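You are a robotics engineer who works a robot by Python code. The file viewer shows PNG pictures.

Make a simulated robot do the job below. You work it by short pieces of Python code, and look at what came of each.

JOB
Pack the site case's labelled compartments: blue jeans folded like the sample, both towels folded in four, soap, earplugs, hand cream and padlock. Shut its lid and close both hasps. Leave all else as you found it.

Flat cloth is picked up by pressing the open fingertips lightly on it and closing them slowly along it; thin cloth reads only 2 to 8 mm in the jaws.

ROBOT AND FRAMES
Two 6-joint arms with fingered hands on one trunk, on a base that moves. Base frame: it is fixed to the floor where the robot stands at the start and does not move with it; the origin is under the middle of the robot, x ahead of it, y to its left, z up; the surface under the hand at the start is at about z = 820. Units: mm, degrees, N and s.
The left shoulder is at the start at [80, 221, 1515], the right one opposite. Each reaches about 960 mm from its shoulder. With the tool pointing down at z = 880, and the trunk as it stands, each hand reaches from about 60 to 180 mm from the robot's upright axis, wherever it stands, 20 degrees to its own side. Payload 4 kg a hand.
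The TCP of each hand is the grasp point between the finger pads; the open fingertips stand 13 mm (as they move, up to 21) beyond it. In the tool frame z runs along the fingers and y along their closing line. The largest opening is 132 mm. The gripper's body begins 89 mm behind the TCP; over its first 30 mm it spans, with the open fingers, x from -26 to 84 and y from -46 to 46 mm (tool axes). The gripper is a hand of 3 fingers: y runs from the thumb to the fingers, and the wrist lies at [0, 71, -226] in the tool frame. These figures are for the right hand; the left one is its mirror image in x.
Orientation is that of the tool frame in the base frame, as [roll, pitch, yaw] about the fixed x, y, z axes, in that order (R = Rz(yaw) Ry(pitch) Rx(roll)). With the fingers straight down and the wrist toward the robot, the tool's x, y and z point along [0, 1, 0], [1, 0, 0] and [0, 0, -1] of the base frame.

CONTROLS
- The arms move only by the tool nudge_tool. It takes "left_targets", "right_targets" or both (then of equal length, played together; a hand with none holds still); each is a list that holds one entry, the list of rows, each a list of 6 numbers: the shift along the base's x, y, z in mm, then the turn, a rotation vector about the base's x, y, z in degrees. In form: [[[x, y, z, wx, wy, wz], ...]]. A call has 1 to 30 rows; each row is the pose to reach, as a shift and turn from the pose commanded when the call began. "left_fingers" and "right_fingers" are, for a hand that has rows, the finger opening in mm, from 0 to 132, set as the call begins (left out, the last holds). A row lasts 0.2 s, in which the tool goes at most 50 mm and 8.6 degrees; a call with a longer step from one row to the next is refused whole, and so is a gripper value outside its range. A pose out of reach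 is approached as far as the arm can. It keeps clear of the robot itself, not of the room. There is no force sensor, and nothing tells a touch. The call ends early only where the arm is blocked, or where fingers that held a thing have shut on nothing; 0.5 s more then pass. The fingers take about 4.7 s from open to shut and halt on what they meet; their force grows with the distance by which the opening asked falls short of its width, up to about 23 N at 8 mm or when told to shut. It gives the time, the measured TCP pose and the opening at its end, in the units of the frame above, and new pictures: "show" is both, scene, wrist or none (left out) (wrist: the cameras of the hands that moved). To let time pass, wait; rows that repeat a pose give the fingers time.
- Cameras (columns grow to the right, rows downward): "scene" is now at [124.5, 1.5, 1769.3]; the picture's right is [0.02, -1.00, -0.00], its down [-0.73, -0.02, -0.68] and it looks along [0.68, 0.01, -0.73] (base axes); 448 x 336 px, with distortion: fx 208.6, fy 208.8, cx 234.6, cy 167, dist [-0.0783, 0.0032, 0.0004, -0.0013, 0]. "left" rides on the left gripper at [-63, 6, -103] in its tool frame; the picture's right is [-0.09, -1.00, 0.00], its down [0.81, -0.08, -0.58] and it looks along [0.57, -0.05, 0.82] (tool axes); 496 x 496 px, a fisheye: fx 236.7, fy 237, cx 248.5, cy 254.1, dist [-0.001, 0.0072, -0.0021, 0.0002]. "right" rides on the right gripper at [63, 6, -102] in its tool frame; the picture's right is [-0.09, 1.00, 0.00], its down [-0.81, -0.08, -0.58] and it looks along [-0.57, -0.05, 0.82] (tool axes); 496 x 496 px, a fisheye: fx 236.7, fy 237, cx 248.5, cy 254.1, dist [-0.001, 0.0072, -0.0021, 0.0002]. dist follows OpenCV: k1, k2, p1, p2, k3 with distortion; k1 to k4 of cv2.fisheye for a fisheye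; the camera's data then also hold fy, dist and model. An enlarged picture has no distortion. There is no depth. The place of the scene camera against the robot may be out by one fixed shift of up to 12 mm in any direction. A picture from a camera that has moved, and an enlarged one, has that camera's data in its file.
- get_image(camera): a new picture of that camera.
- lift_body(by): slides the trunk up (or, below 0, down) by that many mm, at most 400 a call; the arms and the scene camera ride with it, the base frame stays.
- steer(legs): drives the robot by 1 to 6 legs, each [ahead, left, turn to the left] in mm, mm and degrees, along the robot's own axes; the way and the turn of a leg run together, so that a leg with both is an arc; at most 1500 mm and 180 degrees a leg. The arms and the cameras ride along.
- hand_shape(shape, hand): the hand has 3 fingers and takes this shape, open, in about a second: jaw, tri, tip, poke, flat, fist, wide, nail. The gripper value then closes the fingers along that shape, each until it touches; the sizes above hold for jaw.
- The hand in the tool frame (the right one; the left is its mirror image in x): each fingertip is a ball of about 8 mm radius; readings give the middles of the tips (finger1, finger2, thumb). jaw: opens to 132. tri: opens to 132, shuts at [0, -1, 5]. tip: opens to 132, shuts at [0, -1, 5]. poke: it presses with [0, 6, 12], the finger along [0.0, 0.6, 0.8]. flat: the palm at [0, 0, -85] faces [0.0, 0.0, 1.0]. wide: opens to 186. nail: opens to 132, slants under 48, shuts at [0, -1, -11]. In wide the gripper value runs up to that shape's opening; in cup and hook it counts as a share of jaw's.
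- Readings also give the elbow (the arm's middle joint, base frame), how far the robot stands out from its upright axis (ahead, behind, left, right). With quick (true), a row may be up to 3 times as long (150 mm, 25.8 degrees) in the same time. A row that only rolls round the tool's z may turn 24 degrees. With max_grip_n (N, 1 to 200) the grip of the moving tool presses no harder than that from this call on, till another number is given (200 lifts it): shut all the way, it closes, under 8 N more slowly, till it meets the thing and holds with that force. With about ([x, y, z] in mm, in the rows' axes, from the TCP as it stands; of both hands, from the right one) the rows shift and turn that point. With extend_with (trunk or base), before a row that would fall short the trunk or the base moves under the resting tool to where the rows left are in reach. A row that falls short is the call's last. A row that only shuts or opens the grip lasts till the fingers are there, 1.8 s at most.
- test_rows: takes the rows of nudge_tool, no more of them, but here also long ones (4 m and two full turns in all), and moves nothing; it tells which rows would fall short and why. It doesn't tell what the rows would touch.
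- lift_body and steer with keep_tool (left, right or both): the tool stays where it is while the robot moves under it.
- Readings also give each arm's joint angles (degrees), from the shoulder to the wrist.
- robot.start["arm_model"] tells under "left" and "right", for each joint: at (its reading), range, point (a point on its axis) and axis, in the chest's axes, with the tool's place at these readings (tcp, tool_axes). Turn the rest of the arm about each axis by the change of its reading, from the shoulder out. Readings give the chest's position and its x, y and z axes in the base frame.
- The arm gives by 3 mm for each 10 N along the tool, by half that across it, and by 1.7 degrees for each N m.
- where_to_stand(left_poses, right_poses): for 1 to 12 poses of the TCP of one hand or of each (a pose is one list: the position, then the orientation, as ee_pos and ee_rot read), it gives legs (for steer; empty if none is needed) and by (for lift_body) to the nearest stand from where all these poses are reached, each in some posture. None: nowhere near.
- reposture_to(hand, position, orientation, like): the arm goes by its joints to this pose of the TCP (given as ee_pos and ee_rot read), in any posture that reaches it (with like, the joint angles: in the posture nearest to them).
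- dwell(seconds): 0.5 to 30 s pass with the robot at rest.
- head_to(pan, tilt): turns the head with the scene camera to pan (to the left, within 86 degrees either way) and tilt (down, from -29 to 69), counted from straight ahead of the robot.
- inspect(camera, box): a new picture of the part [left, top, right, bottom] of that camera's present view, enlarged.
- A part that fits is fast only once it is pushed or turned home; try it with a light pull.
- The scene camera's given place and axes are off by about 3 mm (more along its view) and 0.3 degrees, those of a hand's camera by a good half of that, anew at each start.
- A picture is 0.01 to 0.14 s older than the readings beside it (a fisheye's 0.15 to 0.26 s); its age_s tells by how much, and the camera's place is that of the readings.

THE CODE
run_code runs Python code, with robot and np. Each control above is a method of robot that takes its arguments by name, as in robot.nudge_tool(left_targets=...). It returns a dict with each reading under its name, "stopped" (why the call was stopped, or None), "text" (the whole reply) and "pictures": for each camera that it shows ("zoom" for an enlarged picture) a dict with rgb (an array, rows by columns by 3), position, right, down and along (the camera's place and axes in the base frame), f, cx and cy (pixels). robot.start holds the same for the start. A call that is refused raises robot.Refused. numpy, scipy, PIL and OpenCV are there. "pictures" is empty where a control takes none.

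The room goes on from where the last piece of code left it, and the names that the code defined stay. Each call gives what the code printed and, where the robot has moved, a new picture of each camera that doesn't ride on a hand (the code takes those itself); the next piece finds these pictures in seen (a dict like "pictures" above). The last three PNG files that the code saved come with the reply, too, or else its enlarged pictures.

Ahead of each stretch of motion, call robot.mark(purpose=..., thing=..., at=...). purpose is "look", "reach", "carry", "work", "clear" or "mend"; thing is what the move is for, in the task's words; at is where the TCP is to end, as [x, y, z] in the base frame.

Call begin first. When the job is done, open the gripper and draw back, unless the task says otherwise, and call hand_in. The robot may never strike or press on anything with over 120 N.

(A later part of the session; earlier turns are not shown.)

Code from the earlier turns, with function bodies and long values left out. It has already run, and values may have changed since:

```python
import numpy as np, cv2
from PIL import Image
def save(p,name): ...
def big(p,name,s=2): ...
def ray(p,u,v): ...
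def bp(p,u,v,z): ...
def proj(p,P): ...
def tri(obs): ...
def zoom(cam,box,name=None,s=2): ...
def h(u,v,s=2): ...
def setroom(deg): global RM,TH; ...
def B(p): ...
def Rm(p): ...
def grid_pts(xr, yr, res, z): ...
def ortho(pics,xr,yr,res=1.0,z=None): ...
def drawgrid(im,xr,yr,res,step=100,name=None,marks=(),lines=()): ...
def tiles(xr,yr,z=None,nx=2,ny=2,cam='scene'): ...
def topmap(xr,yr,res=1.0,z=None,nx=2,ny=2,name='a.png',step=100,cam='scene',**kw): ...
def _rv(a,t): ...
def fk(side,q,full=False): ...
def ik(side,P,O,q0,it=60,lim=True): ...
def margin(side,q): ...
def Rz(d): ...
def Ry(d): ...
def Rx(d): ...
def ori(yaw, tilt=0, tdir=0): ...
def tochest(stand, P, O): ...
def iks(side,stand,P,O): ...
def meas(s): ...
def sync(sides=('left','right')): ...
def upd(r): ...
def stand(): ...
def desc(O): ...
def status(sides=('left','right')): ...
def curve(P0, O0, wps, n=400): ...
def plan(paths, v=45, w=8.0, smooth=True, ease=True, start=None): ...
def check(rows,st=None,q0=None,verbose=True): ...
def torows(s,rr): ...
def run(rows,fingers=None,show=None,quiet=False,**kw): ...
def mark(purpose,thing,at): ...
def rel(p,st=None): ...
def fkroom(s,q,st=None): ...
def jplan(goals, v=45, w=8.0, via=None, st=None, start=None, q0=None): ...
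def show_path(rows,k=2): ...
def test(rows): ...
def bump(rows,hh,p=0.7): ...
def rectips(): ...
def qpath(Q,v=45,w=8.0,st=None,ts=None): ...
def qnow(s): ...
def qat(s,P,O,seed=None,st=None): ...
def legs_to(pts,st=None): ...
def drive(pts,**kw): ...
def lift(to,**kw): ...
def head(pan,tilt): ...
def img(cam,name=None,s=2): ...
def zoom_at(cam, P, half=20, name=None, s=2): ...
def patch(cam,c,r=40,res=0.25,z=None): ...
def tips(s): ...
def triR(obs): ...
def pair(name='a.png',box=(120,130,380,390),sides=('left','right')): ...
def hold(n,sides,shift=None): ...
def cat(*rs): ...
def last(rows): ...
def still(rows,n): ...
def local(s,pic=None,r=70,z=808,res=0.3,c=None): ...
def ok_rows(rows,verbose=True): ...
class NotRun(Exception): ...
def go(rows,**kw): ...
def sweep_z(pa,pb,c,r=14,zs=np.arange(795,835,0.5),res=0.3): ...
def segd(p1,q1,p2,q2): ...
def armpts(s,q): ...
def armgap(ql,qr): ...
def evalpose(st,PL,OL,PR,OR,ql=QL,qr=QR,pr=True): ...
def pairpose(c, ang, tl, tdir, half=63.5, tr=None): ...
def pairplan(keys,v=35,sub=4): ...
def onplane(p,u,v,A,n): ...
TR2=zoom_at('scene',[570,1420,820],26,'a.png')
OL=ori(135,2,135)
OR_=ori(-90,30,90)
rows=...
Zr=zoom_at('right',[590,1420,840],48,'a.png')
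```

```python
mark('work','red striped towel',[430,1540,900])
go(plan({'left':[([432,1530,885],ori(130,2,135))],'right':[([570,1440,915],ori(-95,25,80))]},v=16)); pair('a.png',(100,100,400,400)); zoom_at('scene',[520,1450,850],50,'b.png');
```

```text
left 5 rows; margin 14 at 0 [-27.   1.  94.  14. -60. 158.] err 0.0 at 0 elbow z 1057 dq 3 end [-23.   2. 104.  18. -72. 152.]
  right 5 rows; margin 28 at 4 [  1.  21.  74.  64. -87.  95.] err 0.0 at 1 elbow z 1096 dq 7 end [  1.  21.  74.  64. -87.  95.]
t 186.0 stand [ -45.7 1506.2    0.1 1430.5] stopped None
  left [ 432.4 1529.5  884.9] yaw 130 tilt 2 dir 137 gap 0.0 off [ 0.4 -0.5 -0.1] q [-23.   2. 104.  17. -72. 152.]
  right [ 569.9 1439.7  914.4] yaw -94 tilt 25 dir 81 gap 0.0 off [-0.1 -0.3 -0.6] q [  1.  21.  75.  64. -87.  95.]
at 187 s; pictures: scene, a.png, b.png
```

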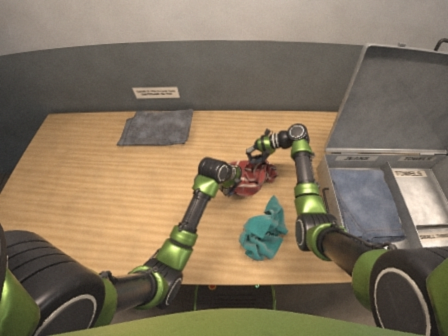

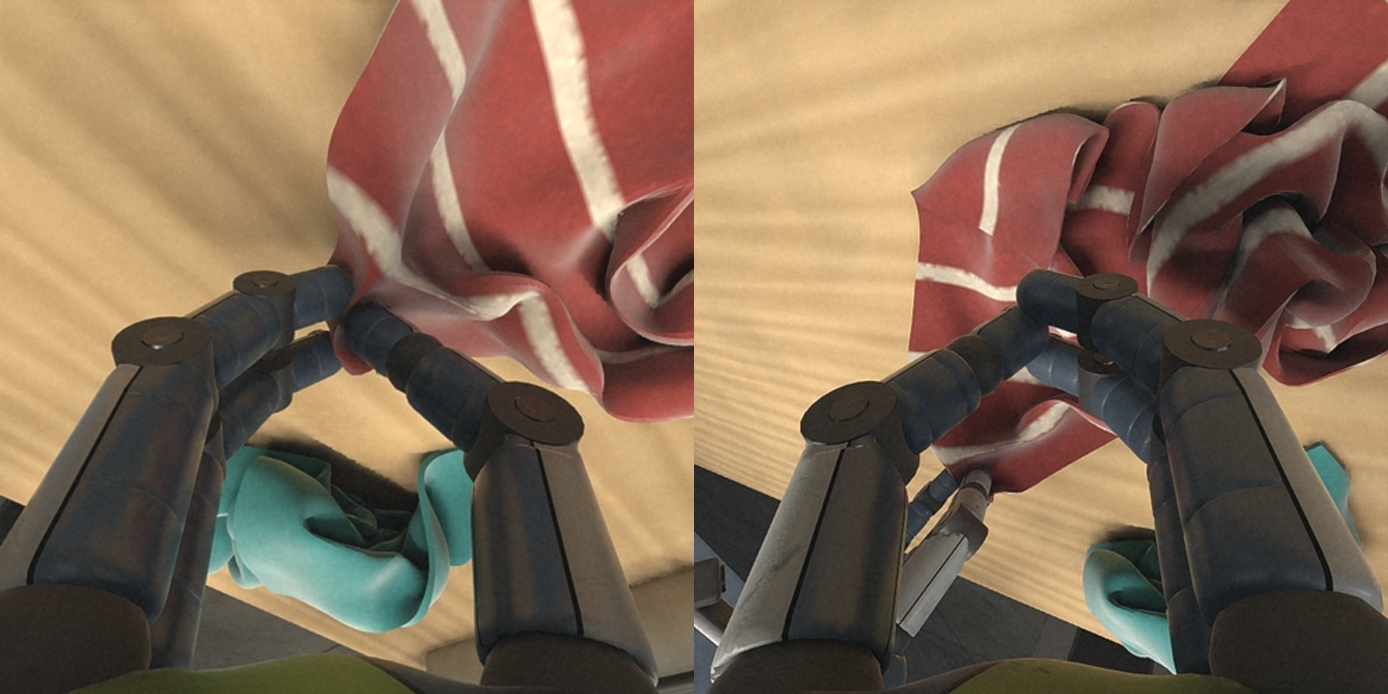

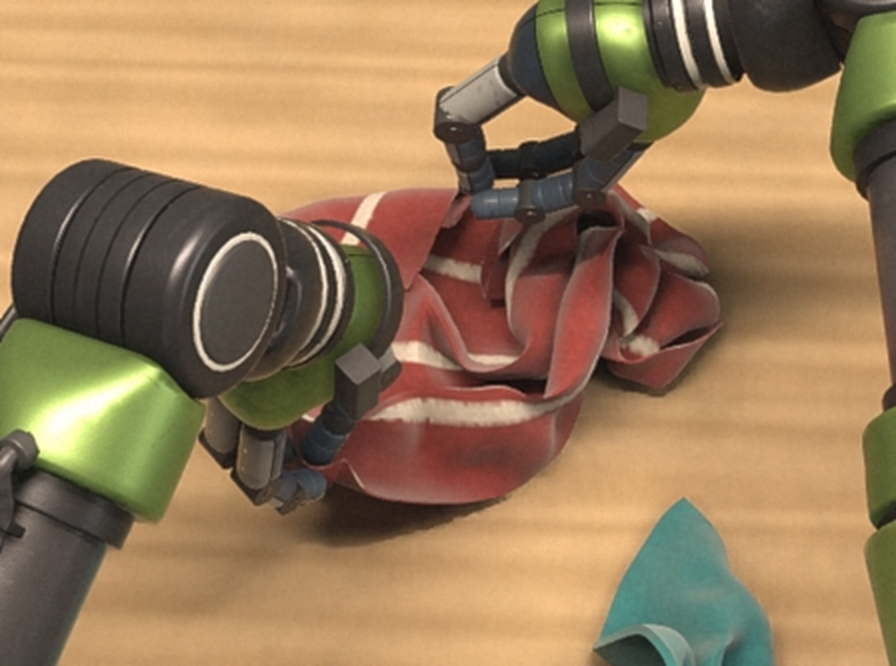

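```python
mark('mend','red striped towel',[500,1660,1200])
go(plan({'left':[([470,1570,1020],ori(120,12,20)),([510,1650,1200],ori(105,32,0))],'right':[([520,1370,960],ori(-105,25,70)),([470,1290,1000],ori(-115,30,60))]},v=40),fingers={'right':45})
zoom_at('scene',[520,1560,950],62,'b.png'); pair('a.png',(60,60,440,440));
```

```text
left 9 rows; margin 10 at 8 [  -2.   19.  135.   39. -105.  123.] err 0.0 at 7 elbow z 1058 dq 5 end [  -2.   19.  135.   39. -105.  123.]
  right 9 rows; margin 20 at 8 [ 23.   3. 110.  70. -95. 111.] err 0.0 at 0 elbow z 1058 dq 7 end [ 23.   3. 110.  70. -95. 111.]
t 189.7 stand [ -45.7 1506.2    0.1 1430.5] stopped None
  left [ 510.5 1649.7 1199.6] yaw 103 tilt 32 dir -0 gap 0.0 off [ 0.5 -0.3 -0.4] q [  -2.   19.  135.   39. -105.  123.]
  right [ 470.2 1290.   999.7] yaw -114 tilt 30 dir 60 gap 45.8 off [ 0.2 -0.  -0.3] q [ 23.   3. 111.  70. -95. 111.]
at 191 s; pictures: scene, b.png, a.png
```

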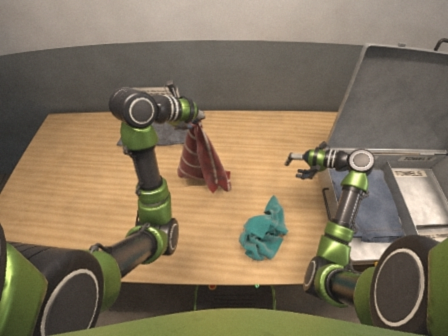

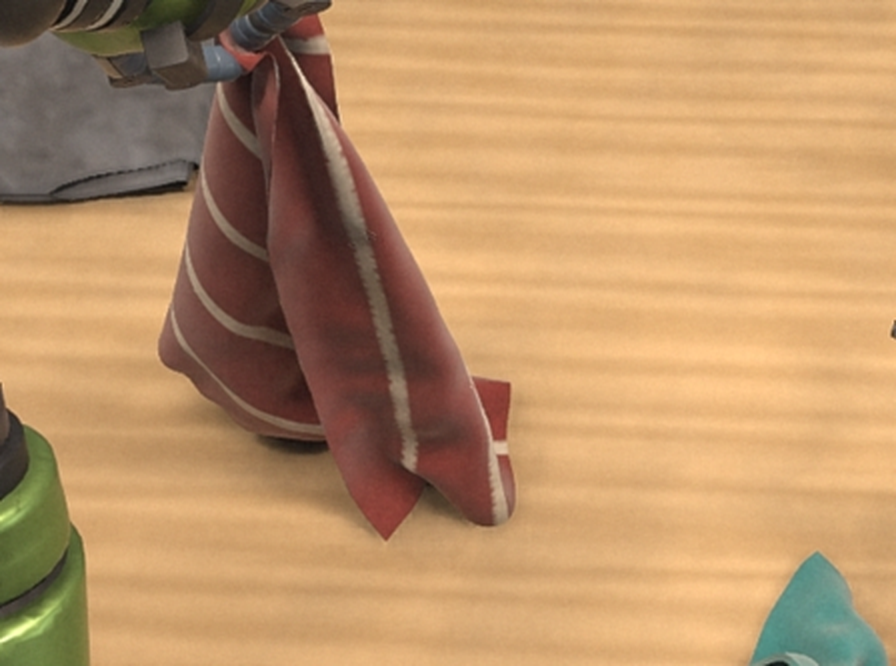

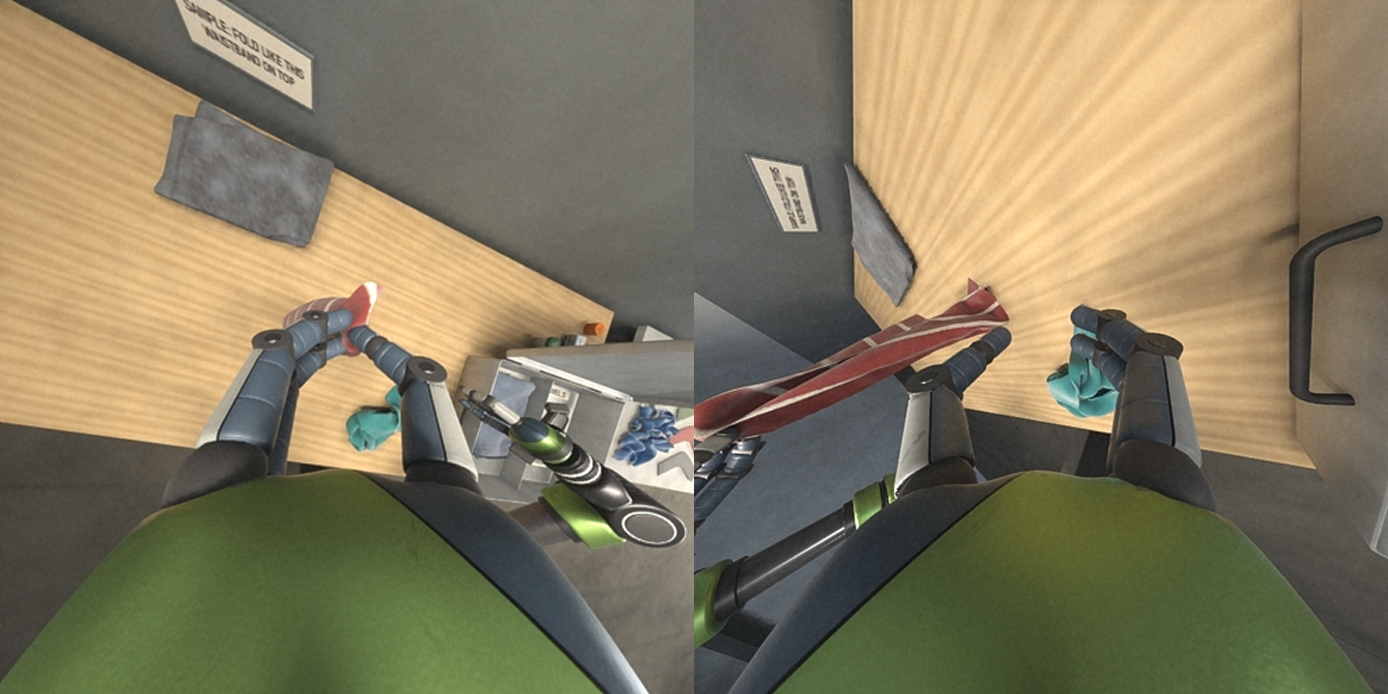

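```python
Zs=zoom_at('scene',[490,1580,840],30,'a.png'); Zr=zoom_at('right',[490,1580,850],50,'b.png'); ZB1=zoom_at('left',[780,680,820],42,'c.png')
```

```text
at 196 s; pictures: a.png, b.png, c.png
```

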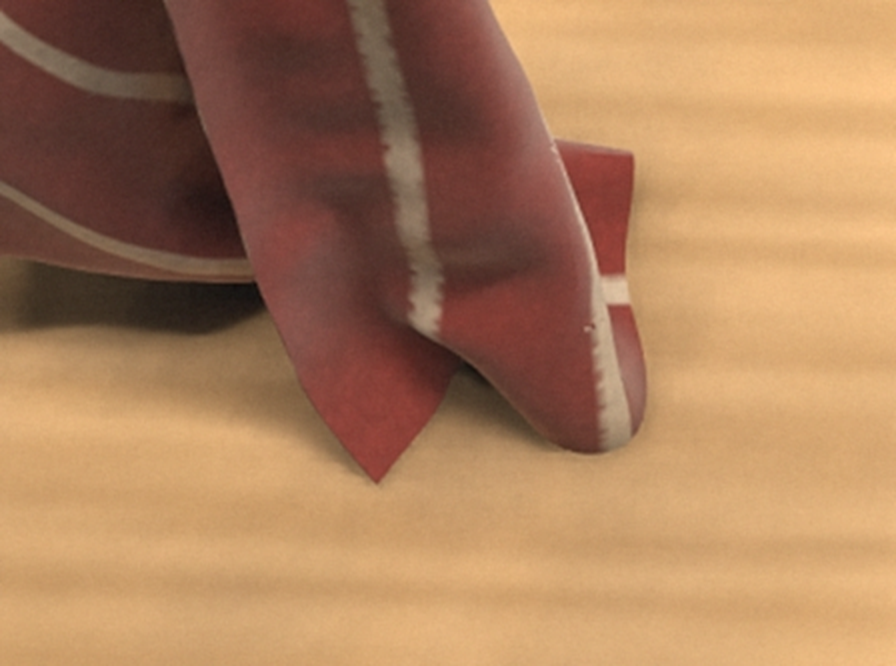

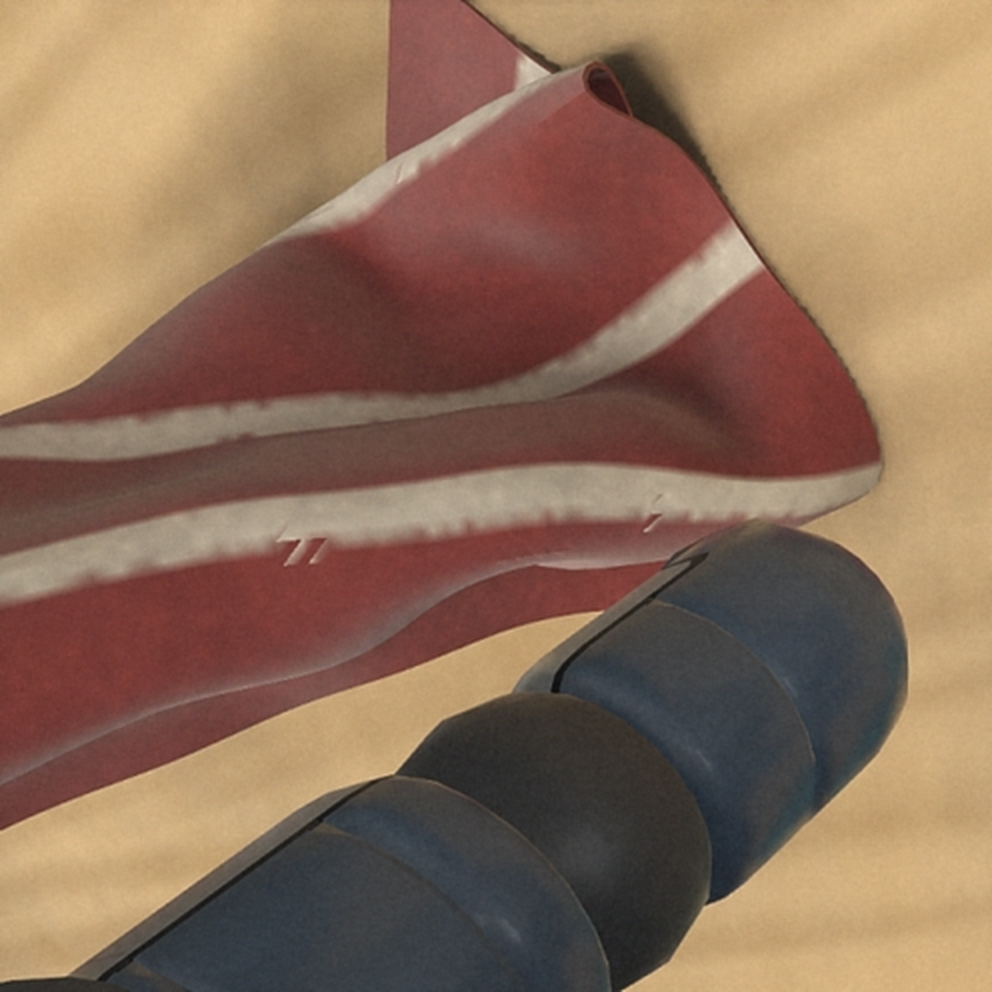

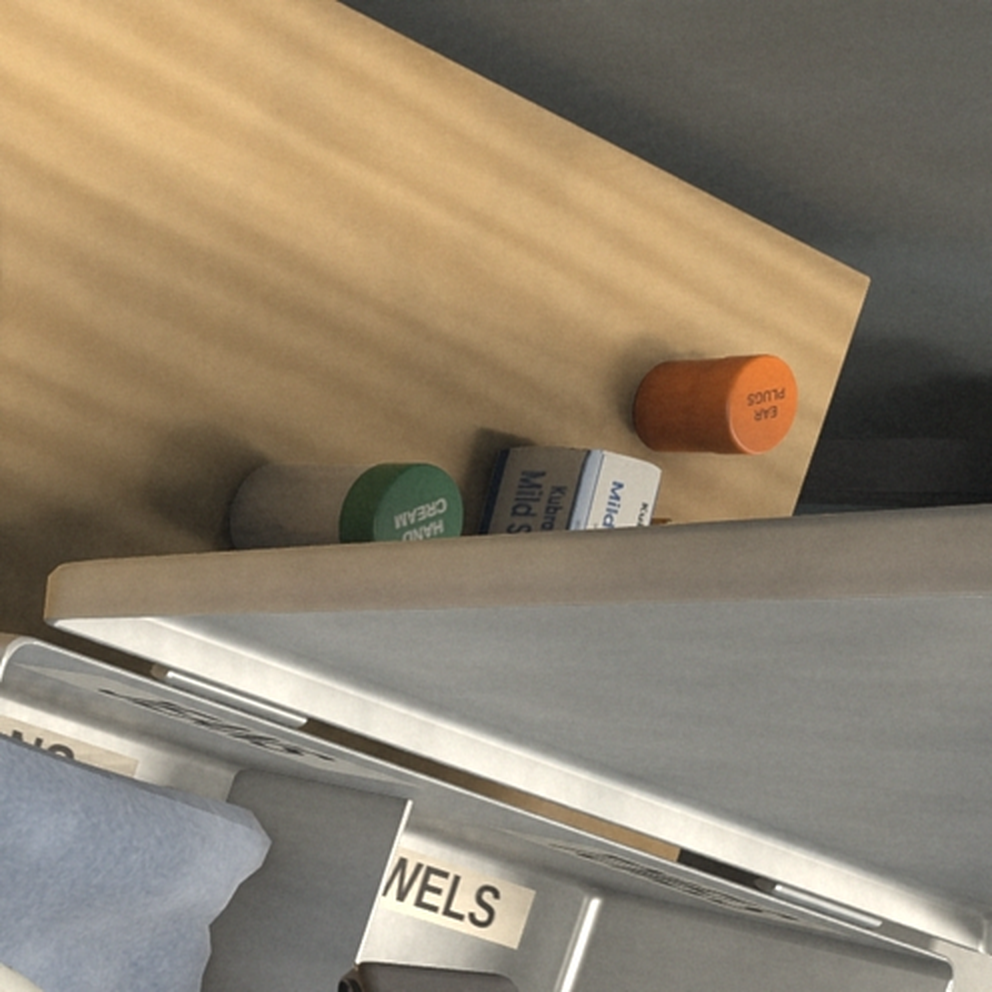

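```python
print('R4',Rm(bp(Zs,*h(377,484),802)),'R3',Rm(bp(Zs,*h(634,153),802)))
mark('mend','red striped towel',[610,1745,1100])
go(plan({'left':[([560,1700,1160],ori(105,28,0)),([612,1745,1100],ori(105,22,0))],'right':[([440,1380,970],ori(-125,20,50)),([420,1470,920],ori(-135,8,45))]},v=28),fingers={'right':36})
robot.dwell(seconds=0.5)
PT,im=topmap([300,750],[1400,1900],0.5,z=802,nx=2,ny=2,step=50,name='a.png'); zoom('right',(60,60,440,440),'b.png');
```

```text
R4 [ 458.2 1606.8  802. ] R3 [ 577.  1529.4  802. ]
  left 8 rows; margin 10 at 0 [   1.   20.  132.   40. -105.  121.] err 0.0 at 0 elbow z 1092 dq 5 end [  10.   26.  104.   44. -100.  107.]
  right 8 rows; margin 18 at 7 [-20.  -6. 115.  20. -66. 154.] err 0.0 at 6 elbow z 1054 dq 7 end [-20.  -6. 115.  20. -66. 154.]
t 197.9 stand [ -45.6 1506.2    0.1 1430.5] stopped None
  left [ 612.3 1745.8 1099.9] yaw 104 tilt 22 dir -1 gap 0.0 off [ 0.3  0.8 -0.1] q [  10.   26.  104.   45. -100.  107.]
  right [ 420.5 1470.1  920.5] yaw -135 tilt 8 dir 43 gap 35.9 off [0.5 0.1 0.5] q [-20.  -6. 116.  20. -66. 154.]
at 200 s; pictures: scene, a.png, b.png
```

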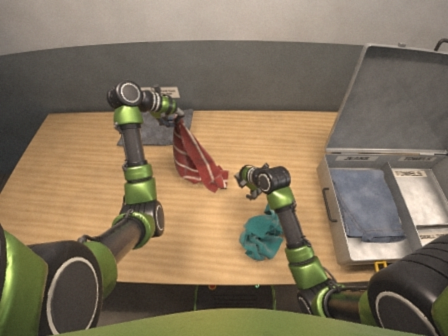

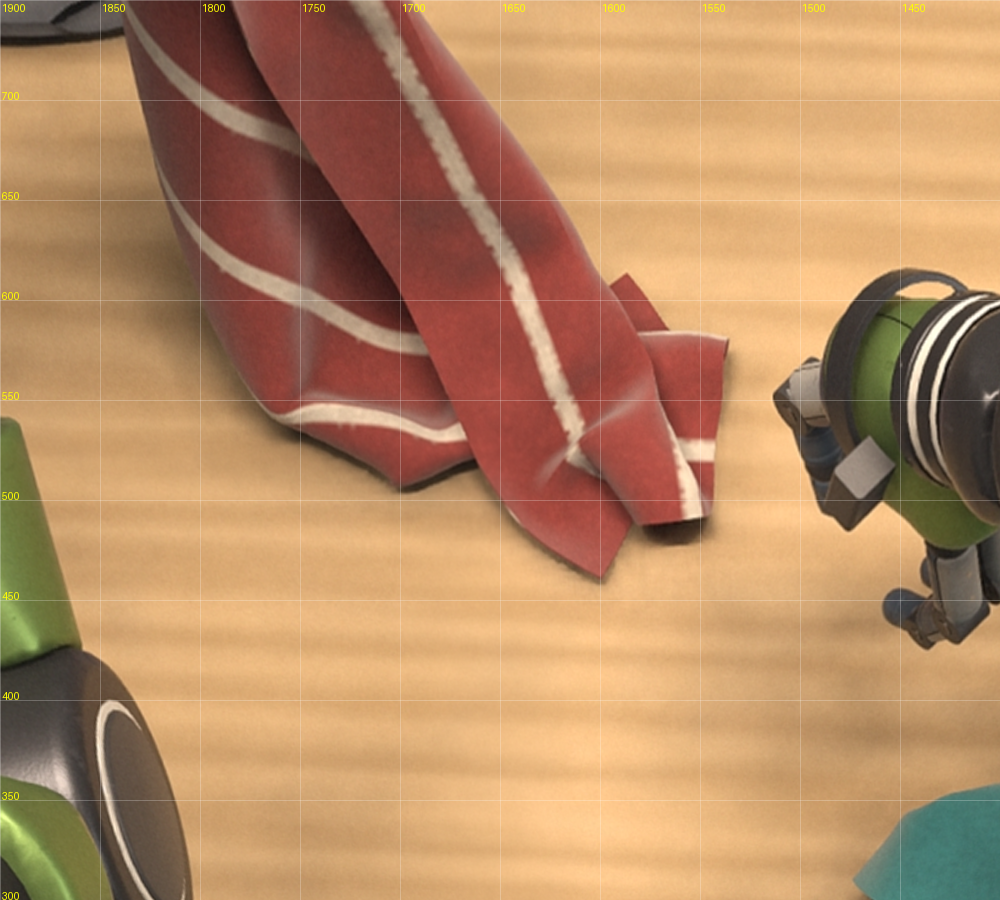

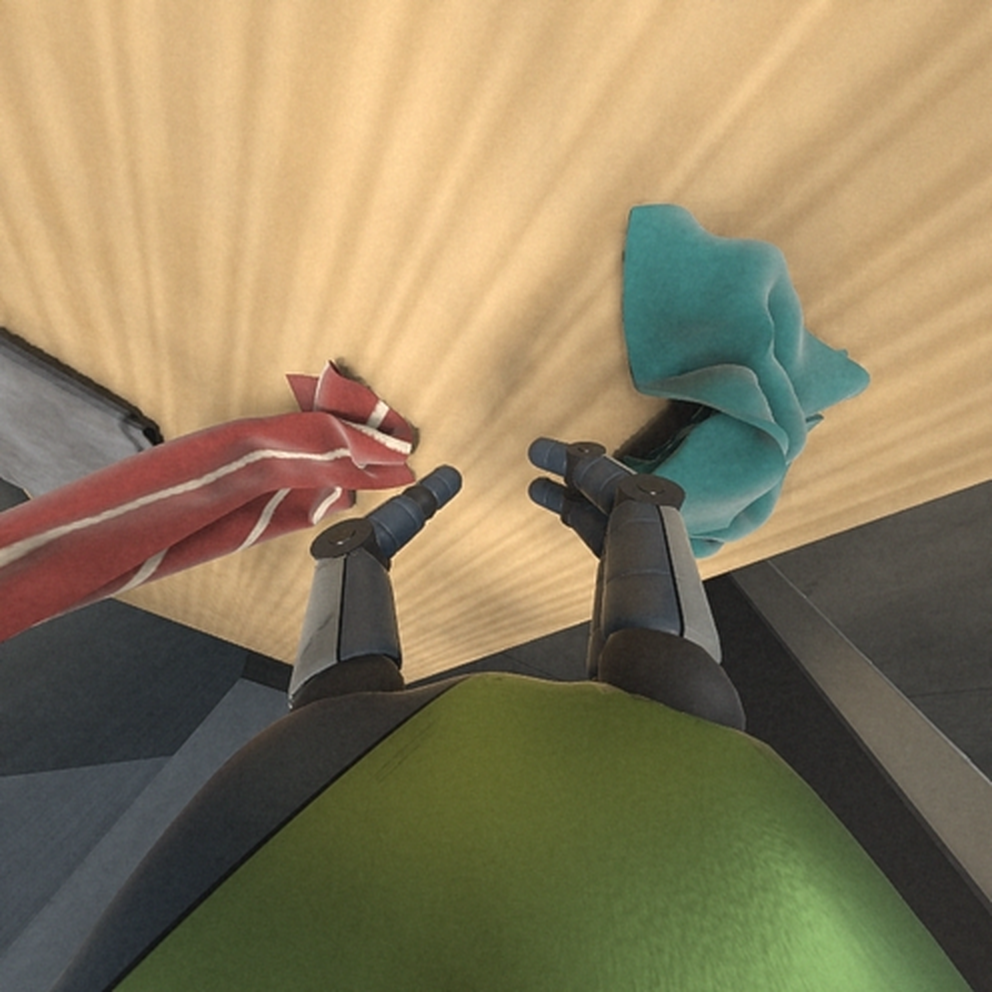

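```python
OR_=ori(-135,2,-135)
mark('reach','red striped towel',[483,1619,850])
go(plan({'right':[([462,1580,875],ori(-135,4,45)),([481,1618,850],OR_)]},v=[40,25]),fingers={'right':30})
zoom('right',(100,100,400,400),'a.png'); Image.fromarray(local('right',z=803)).save('b.png')
```

```text
right 6 rows; margin 3 at 5 [-35.  18.  77.   7. -58. 169.] err 0.0 at 0 elbow z 1055 dq 7 end [-35.  18.  77.   7. -58. 169.]
t 202.6 stand [ -45.6 1506.2    0.1 1430.5] stopped None
  right [ 481.5 1618.3  849.1] yaw -135 tilt 2 dir -132 gap 30.6 off [ 0.5  0.3 -0.9] q [-36.  17.  78.   7. -58. 169.]
at 204 s; pictures: scene, a.png, b.png
```

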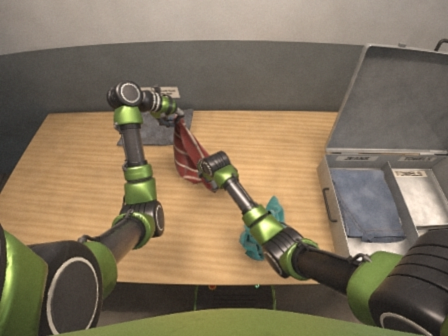

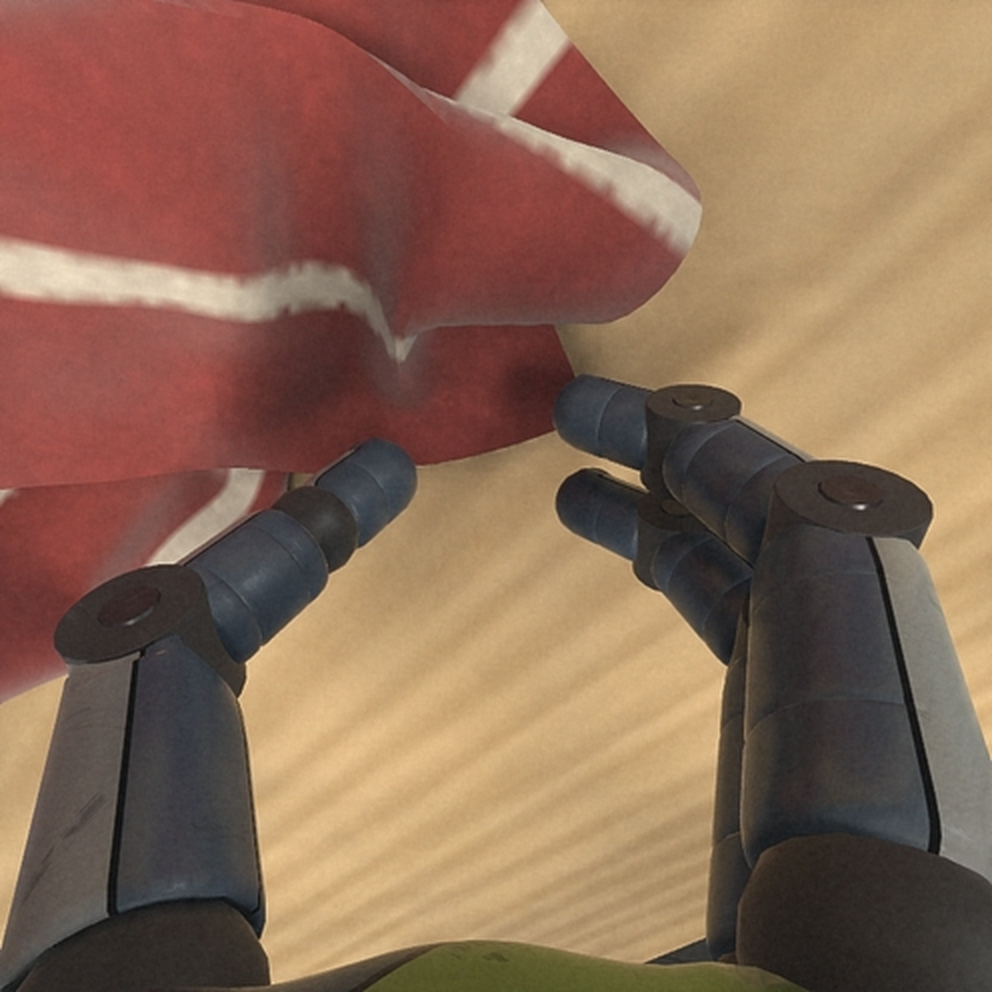

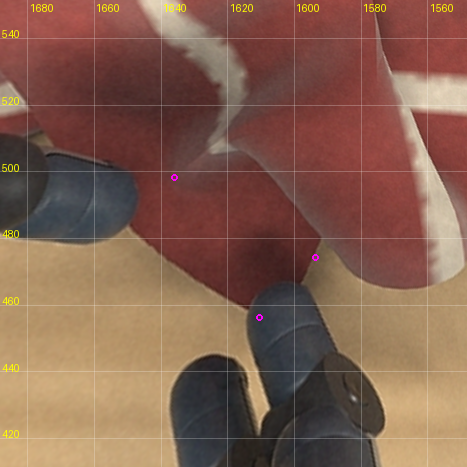

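```python
OR_=ori(-133,2,-133)
go(plan({'right':[([483,1622,812.5],OR_)]},v=13))
go(hold(1,('right',)),fingers={'right':0}); zoom('right',(120,130,380,390),'a.png');
```

```text
right 3 rows; margin 4 at 0 [-35.  18.  74.   8. -55. 168.] err 0.0 at 0 elbow z 1087 dq 4 end [-35.  19.  69.   9. -51. 165.]
t 208.3 stand [ -45.7 1506.2    0.1 1430.7] stopped None
  right [ 484.9 1622.6  814.9] yaw -133 tilt 2 dir -127 gap 30.4 off [1.9 0.6 2.4] q [-35.  19.  70.   9. -52. 165.]
  right 1 rows; margin 7 at 0 [-35.  19.  69.   9. -51. 165.] err 0.0 at 0 elbow z 1090 dq 1 end [-35.  19.  69.   9. -51. 165.]
t 210.5 stand [ -45.7 1506.2    0.1 1430.5] stopped None
  right [ 484.6 1622.5  815. ] yaw -133 tilt 2 dir -125 gap 0.0 off [1.6 0.5 2.5] q [-35.  19.  70.   9. -52. 165.]
at 211 s; pictures: scene, a.png
```

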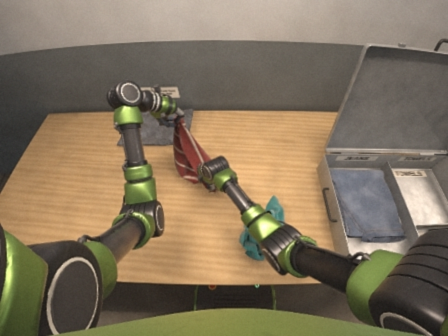

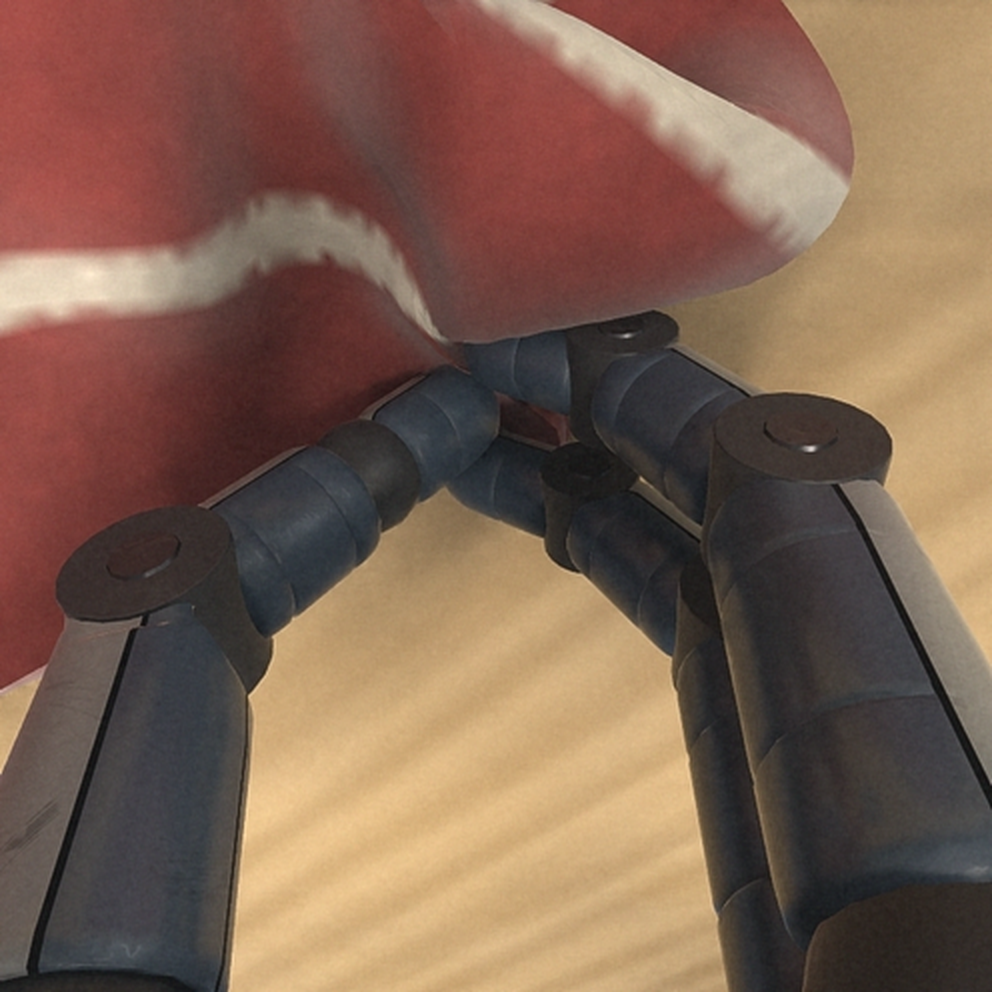

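```python
mark('work','red striped towel',[480,1605,870])
go(plan({'right':[([480,1605,870],ori(-130,2,0))]},v=15)); zoom('right',(100,100,400,400),'a.png');
```

```text
right 5 rows; margin 8 at 0 [-35.  18.  72.  10. -53. 164.] err 0.0 at 1 elbow z 1078 dq 3 end [-34.  14.  84.  11. -59. 161.]
t 212.4 stand [ -45.7 1506.2    0.1 1430.5] stopped None
  right [ 480.6 1605.1  869.3] yaw -130 tilt 2 dir -7 gap 0.0 off [ 0.6  0.1 -0.7] q [-34.  14.  85.  11. -59. 161.]
at 213 s; pictures: scene, a.png
```

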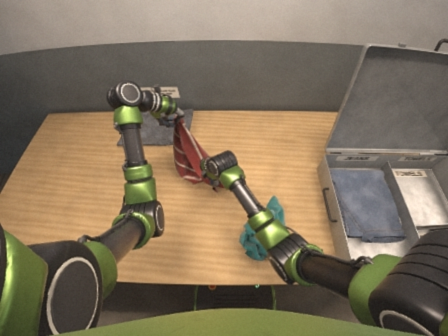

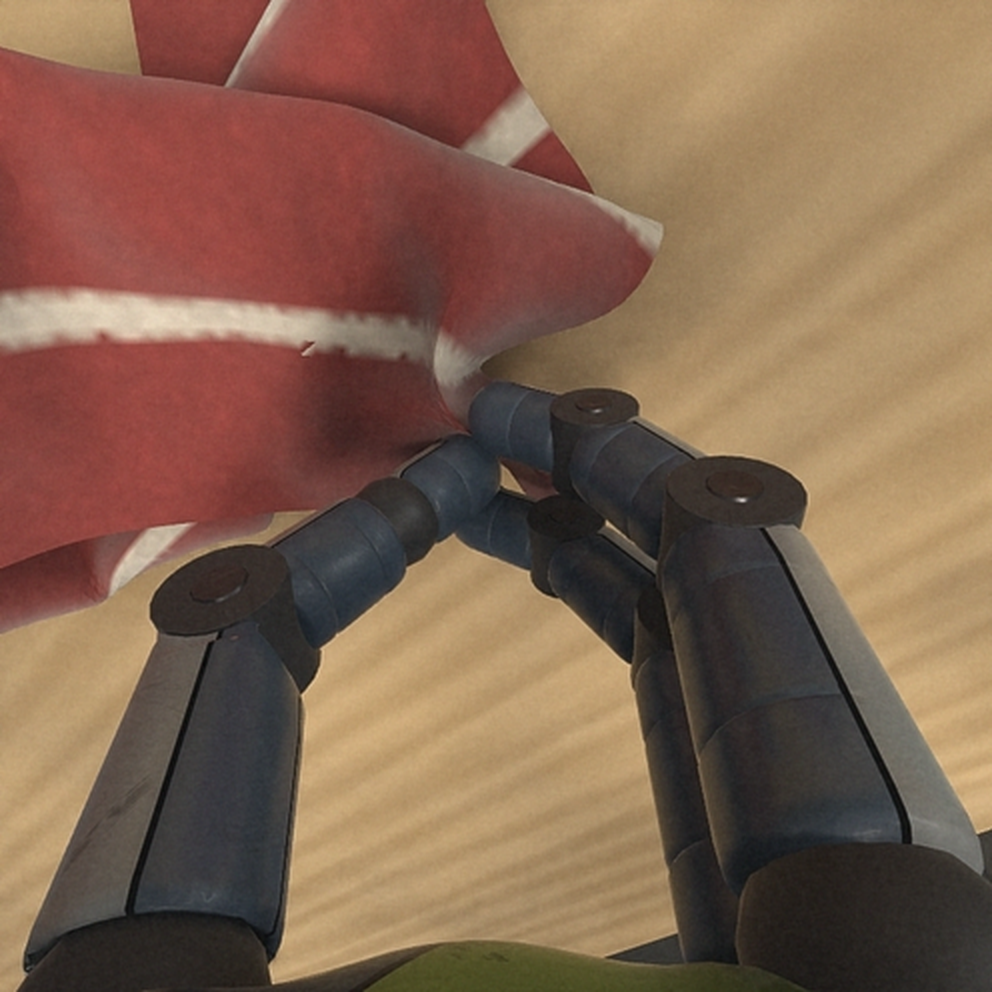

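```python
mark('work','red striped towel',[520,1440,1180])
go(plan({'left':[([570,1775,1140],ori(107,26,0)),([520,1790,1180],ori(110,30,0))],'right':[([495,1530,1030],ori(-120,15,0)),([520,1440,1180],ori(-110,30,0))]},v=32))
zoom_at('scene',[520,1615,1000],80,'b.png'); pair('a.png',(60,60,440,440));
```

```text
left 12 rows; margin 8 at 11 [  20.   20.  128.   53. -107.  115.] err 0.0 at 1 elbow z 1092 dq 2 end [  20.   20.  128.   53. -107.  115.]
  right 12 rows; margin 13 at 0 [-33.  13.  90.  11. -63. 159.] err 0.0 at 1 elbow z 1071 dq 6 end [-14.  19. 130.  27. -97. 130.]
t 215.7 stand [ -45.7 1506.2    0.1 1430.5] stopped None
  left [ 520.3 1790.3 1179.9] yaw 107 tilt 30 dir -0 gap 0.0 off [ 0.3  0.3 -0.1] q [  20.   20.  129.   53. -108.  116.]
  right [ 520.7 1439.5 1179.4] yaw -107 tilt 30 dir 0 gap 0.0 off [ 0.7 -0.5 -0.6] q [-14.  19. 131.  27. -97. 130.]
at 217 s; pictures: scene, b.png, a.png
```

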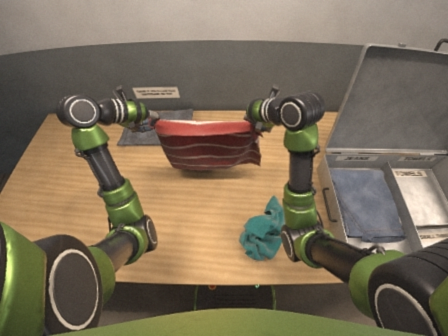

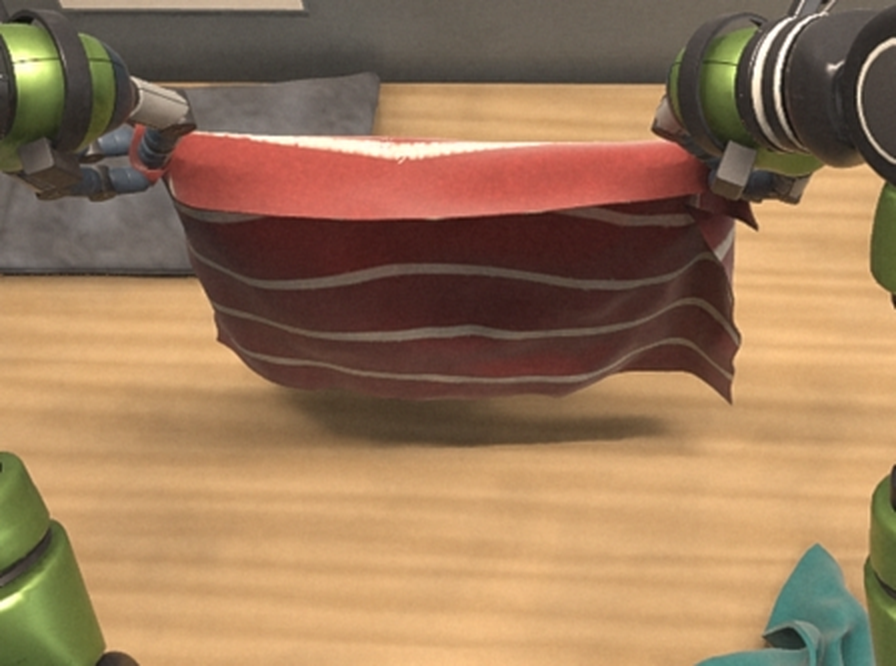

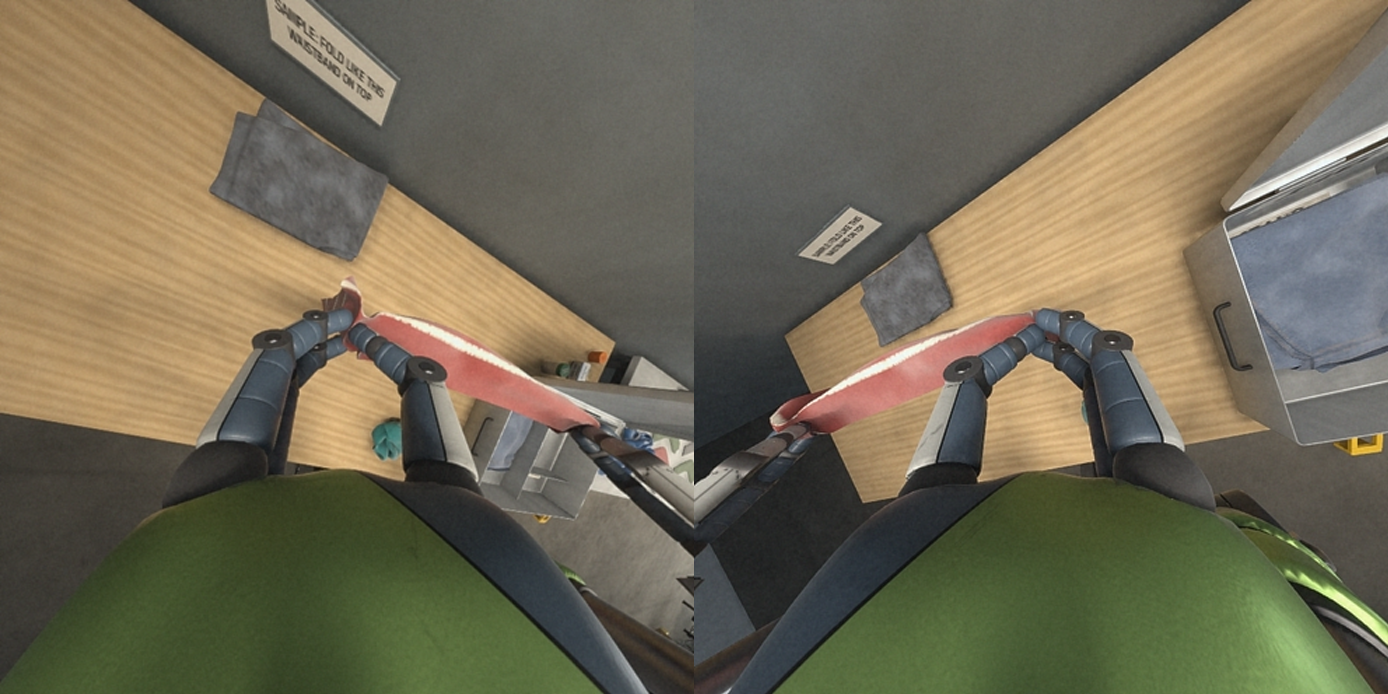

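```python
Z=zoom_at('scene',[520,1615,1000],80); print(onplane(Z,*h(732,403),[535,0,0],np.array([1,0,0.])),onplane(Z,*h(450,397),[545,0,0],np.array([1,0,0.])))
mark('work','red striped towel',[470,2030,920])
drive([(-190,1850,0)])
def two(c,half,yaw,tl,tdir=0):
    c=np.asarray(c,float); return (c+[0,half,0],ori(yaw,tl,tdir)),(c-[0,half,0],ori(-yaw,tl,-tdir))
def twoplan(keys,v=35,start=None):
    W=[two(*k) for k in keys]; return plan({'left':[w[0] for w in W],'right':[w[1] for w in W]},v=v,start=start)
keys=[((290,1880,1160),180,110,32),((245,1850,1110),181,112,30),((290,1850,1055),181,112,24),((380,1850,985),181,112,14),((480,1850,925),181,112,8)]
rows=twoplan(keys,v=[35,30,25,28,28]); ok_rows(rows)
```

```text
[ 535.  1406.4  890.1] [ 545.  1636.2  881.6]
t 222.8 stand [-192.9 1851.7    0.1 1430.5] stopped None
  left [ 377.9 2132.6 1179.2] yaw 107 tilt 30 dir 0 gap 0.0 off [0. 0. 0.] q [  20.   20.  129.   53. -107.  116.]
  right [ 379.2 1781.6 1178.1] yaw -107 tilt 30 dir 0 gap 0.0 off [0. 0. 0.] q [-14.  19. 131.  27. -97. 130.]
  left 18 rows; margin 0 at 4 [   8.   -3.  147.   43. -100.  118.] err 19.7 at 5 elbow z 1054 dq 9 end [  2.  25.  77.  38. -81. 108.]
  right 18 rows; margin 0 at 3 [   1.    2.  147.   38. -100.  123.] err 20.0 at 5 elbow z 1054 dq 9 end [  3.  25.  77.  38. -81. 108.]
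NOT RUN: left hand would fall short: row 4, 5, 6, 7 (row 4: joint 3 at its end (1 is at the shoulder); short by 7.0 mm and 0.0 degrees; another posture of the arm reaches the last pose; with extend_with the robot looks for a place from which the rows are in reach)
right hand would fall short: row 4, 5, 6, 7 (row 4: joint 3 at its end (1 is at the shoulder); short by 18.0 mm and 0.0 degrees; another posture of the arm reaches the last pose; with extend_with the robot looks for a place from which the rows are in reach)
left
at 223 s; pictures: scene, 527_zoom.png
```

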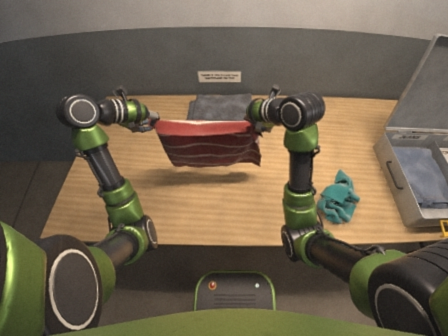

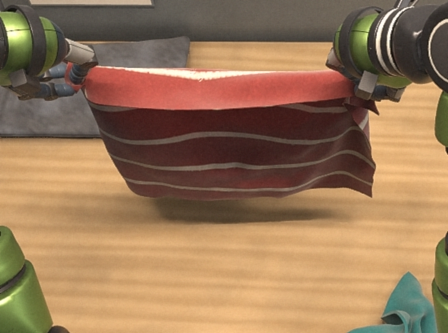

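```python
keys=[((310,1890,1150),180,110,27),((262,1850,1098),181,112,21),((310,1850,1040),181,112,17),((400,1850,975),181,112,11),((495,1850,920),181,112,8)]
rows=twoplan(keys,v=[35,28,22,26,26]); go(rows)
PT,im=topmap([150,650],[1550,2150],0.6,z=802,nx=2,ny=2,step=50,name='a.png'); pair('b.png',(60,60,440,440));
```

```text
left 18 rows; margin 4 at 4 [   6.    1.  143.   42. -104.  123.] err 0.0 at 17 elbow z 1055 dq 8 end [  2.  28.  72.  38. -79. 106.]
  right 18 rows; margin 4 at 4 [   5.    1.  143.   41. -103.  124.] err 0.0 at 17 elbow z 1055 dq 8 end [  3.  28.  72.  39. -79. 106.]
t 230.8 stand [-192.9 1851.9    0.2 1430.5] stopped None
  left [ 492.7 2032.8  920.3] yaw 112 tilt 8 dir -2 gap 0.0 off [-2.3  1.8  0.3] q [  3.  26.  75.  39. -80. 107.]
  right [ 492.6 1670.9  920.5] yaw -112 tilt 8 dir -0 gap 0.0 off [-2.4  1.9  0.5] q [  3.  26.  76.  38. -80. 107.]
at 231 s; pictures: scene, a.png, b.png
```

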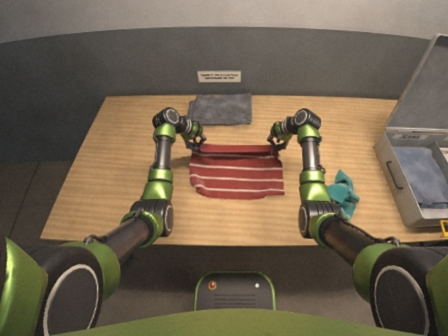

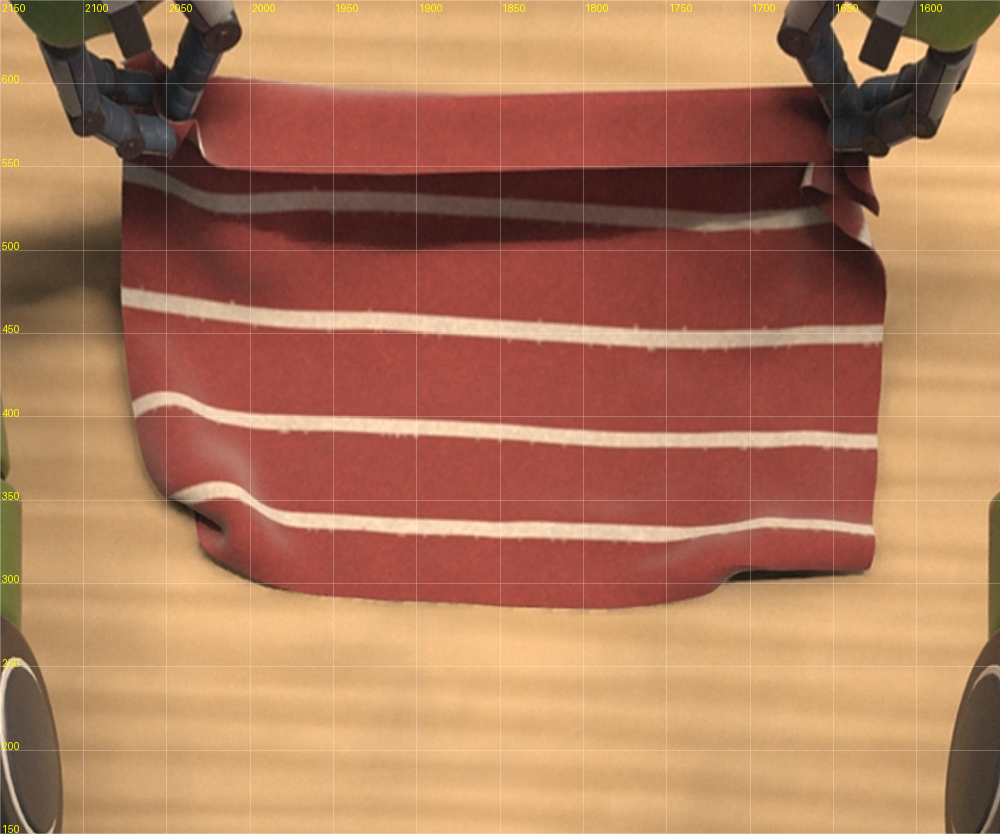

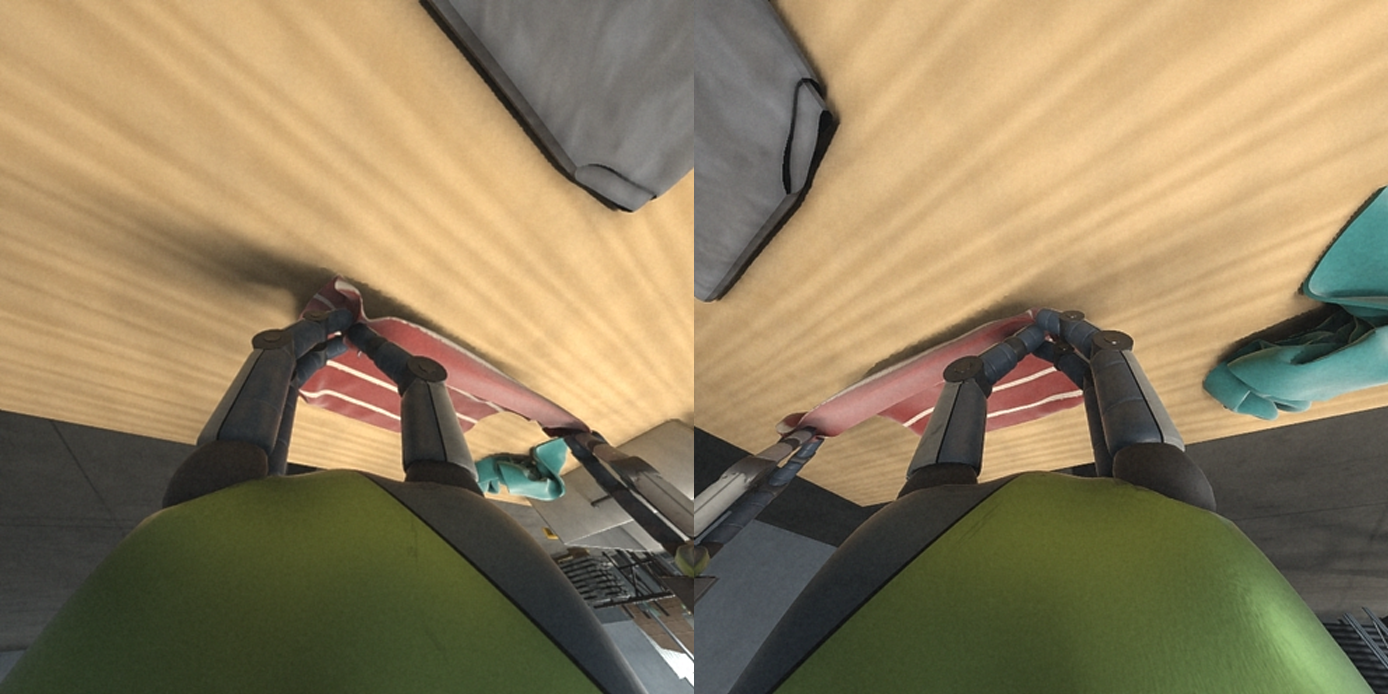

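```python
mark('mend','red striped towel',[630,2032,1010])
go(twoplan([((480,1850,1015),181,112,12)],v=28))
s=stand(); drive([(s[0]+150,s[1],0)])
PT,im=topmap([300,800],[1550,2150],0.6,z=802,nx=2,ny=2,step=50,name='a.png')
```

```text
left 4 rows; margin 26 at 3 [  2.  26.  90.  38. -89. 114.] err 0.0 at 1 elbow z 1112 dq 5 end [  2.  26.  90.  38. -89. 114.]
  right 4 rows; margin 26 at 3 [  3.  26.  90.  38. -89. 114.] err 0.0 at 1 elbow z 1111 dq 5 end [  3.  26.  90.  38. -89. 114.]
t 233.1 stand [-192.9 1851.9    0.2 1430.5] stopped None
  left [ 478.1 2032.2 1015.3] yaw 111 tilt 12 dir -1 gap 0.0 off [-1.9  1.2  0.3] q [  3.  25.  92.  38. -90. 114.]
  right [ 477.5 1670.9 1015.6] yaw -111 tilt 12 dir -0 gap 0.0 off [-2.5  1.9  0.6] q [  3.  25.  93.  38. -90. 115.]
t 235.2 stand [ -41.4 1852.2    0.1 1430.5] stopped None
  left [ 630.6 2030.5 1014.2] yaw 111 tilt 12 dir -1 gap 0.0 off [0. 0. 0.] q [  3.  25.  92.  38. -90. 114.]
  right [ 629.2 1669.3 1015.2] yaw -112 tilt 12 dir -0 gap 0.0 off [0. 0. 0.] q [  3.  25.  93.  38. -90. 115.]
at 236 s; pictures: scene, a.png
```

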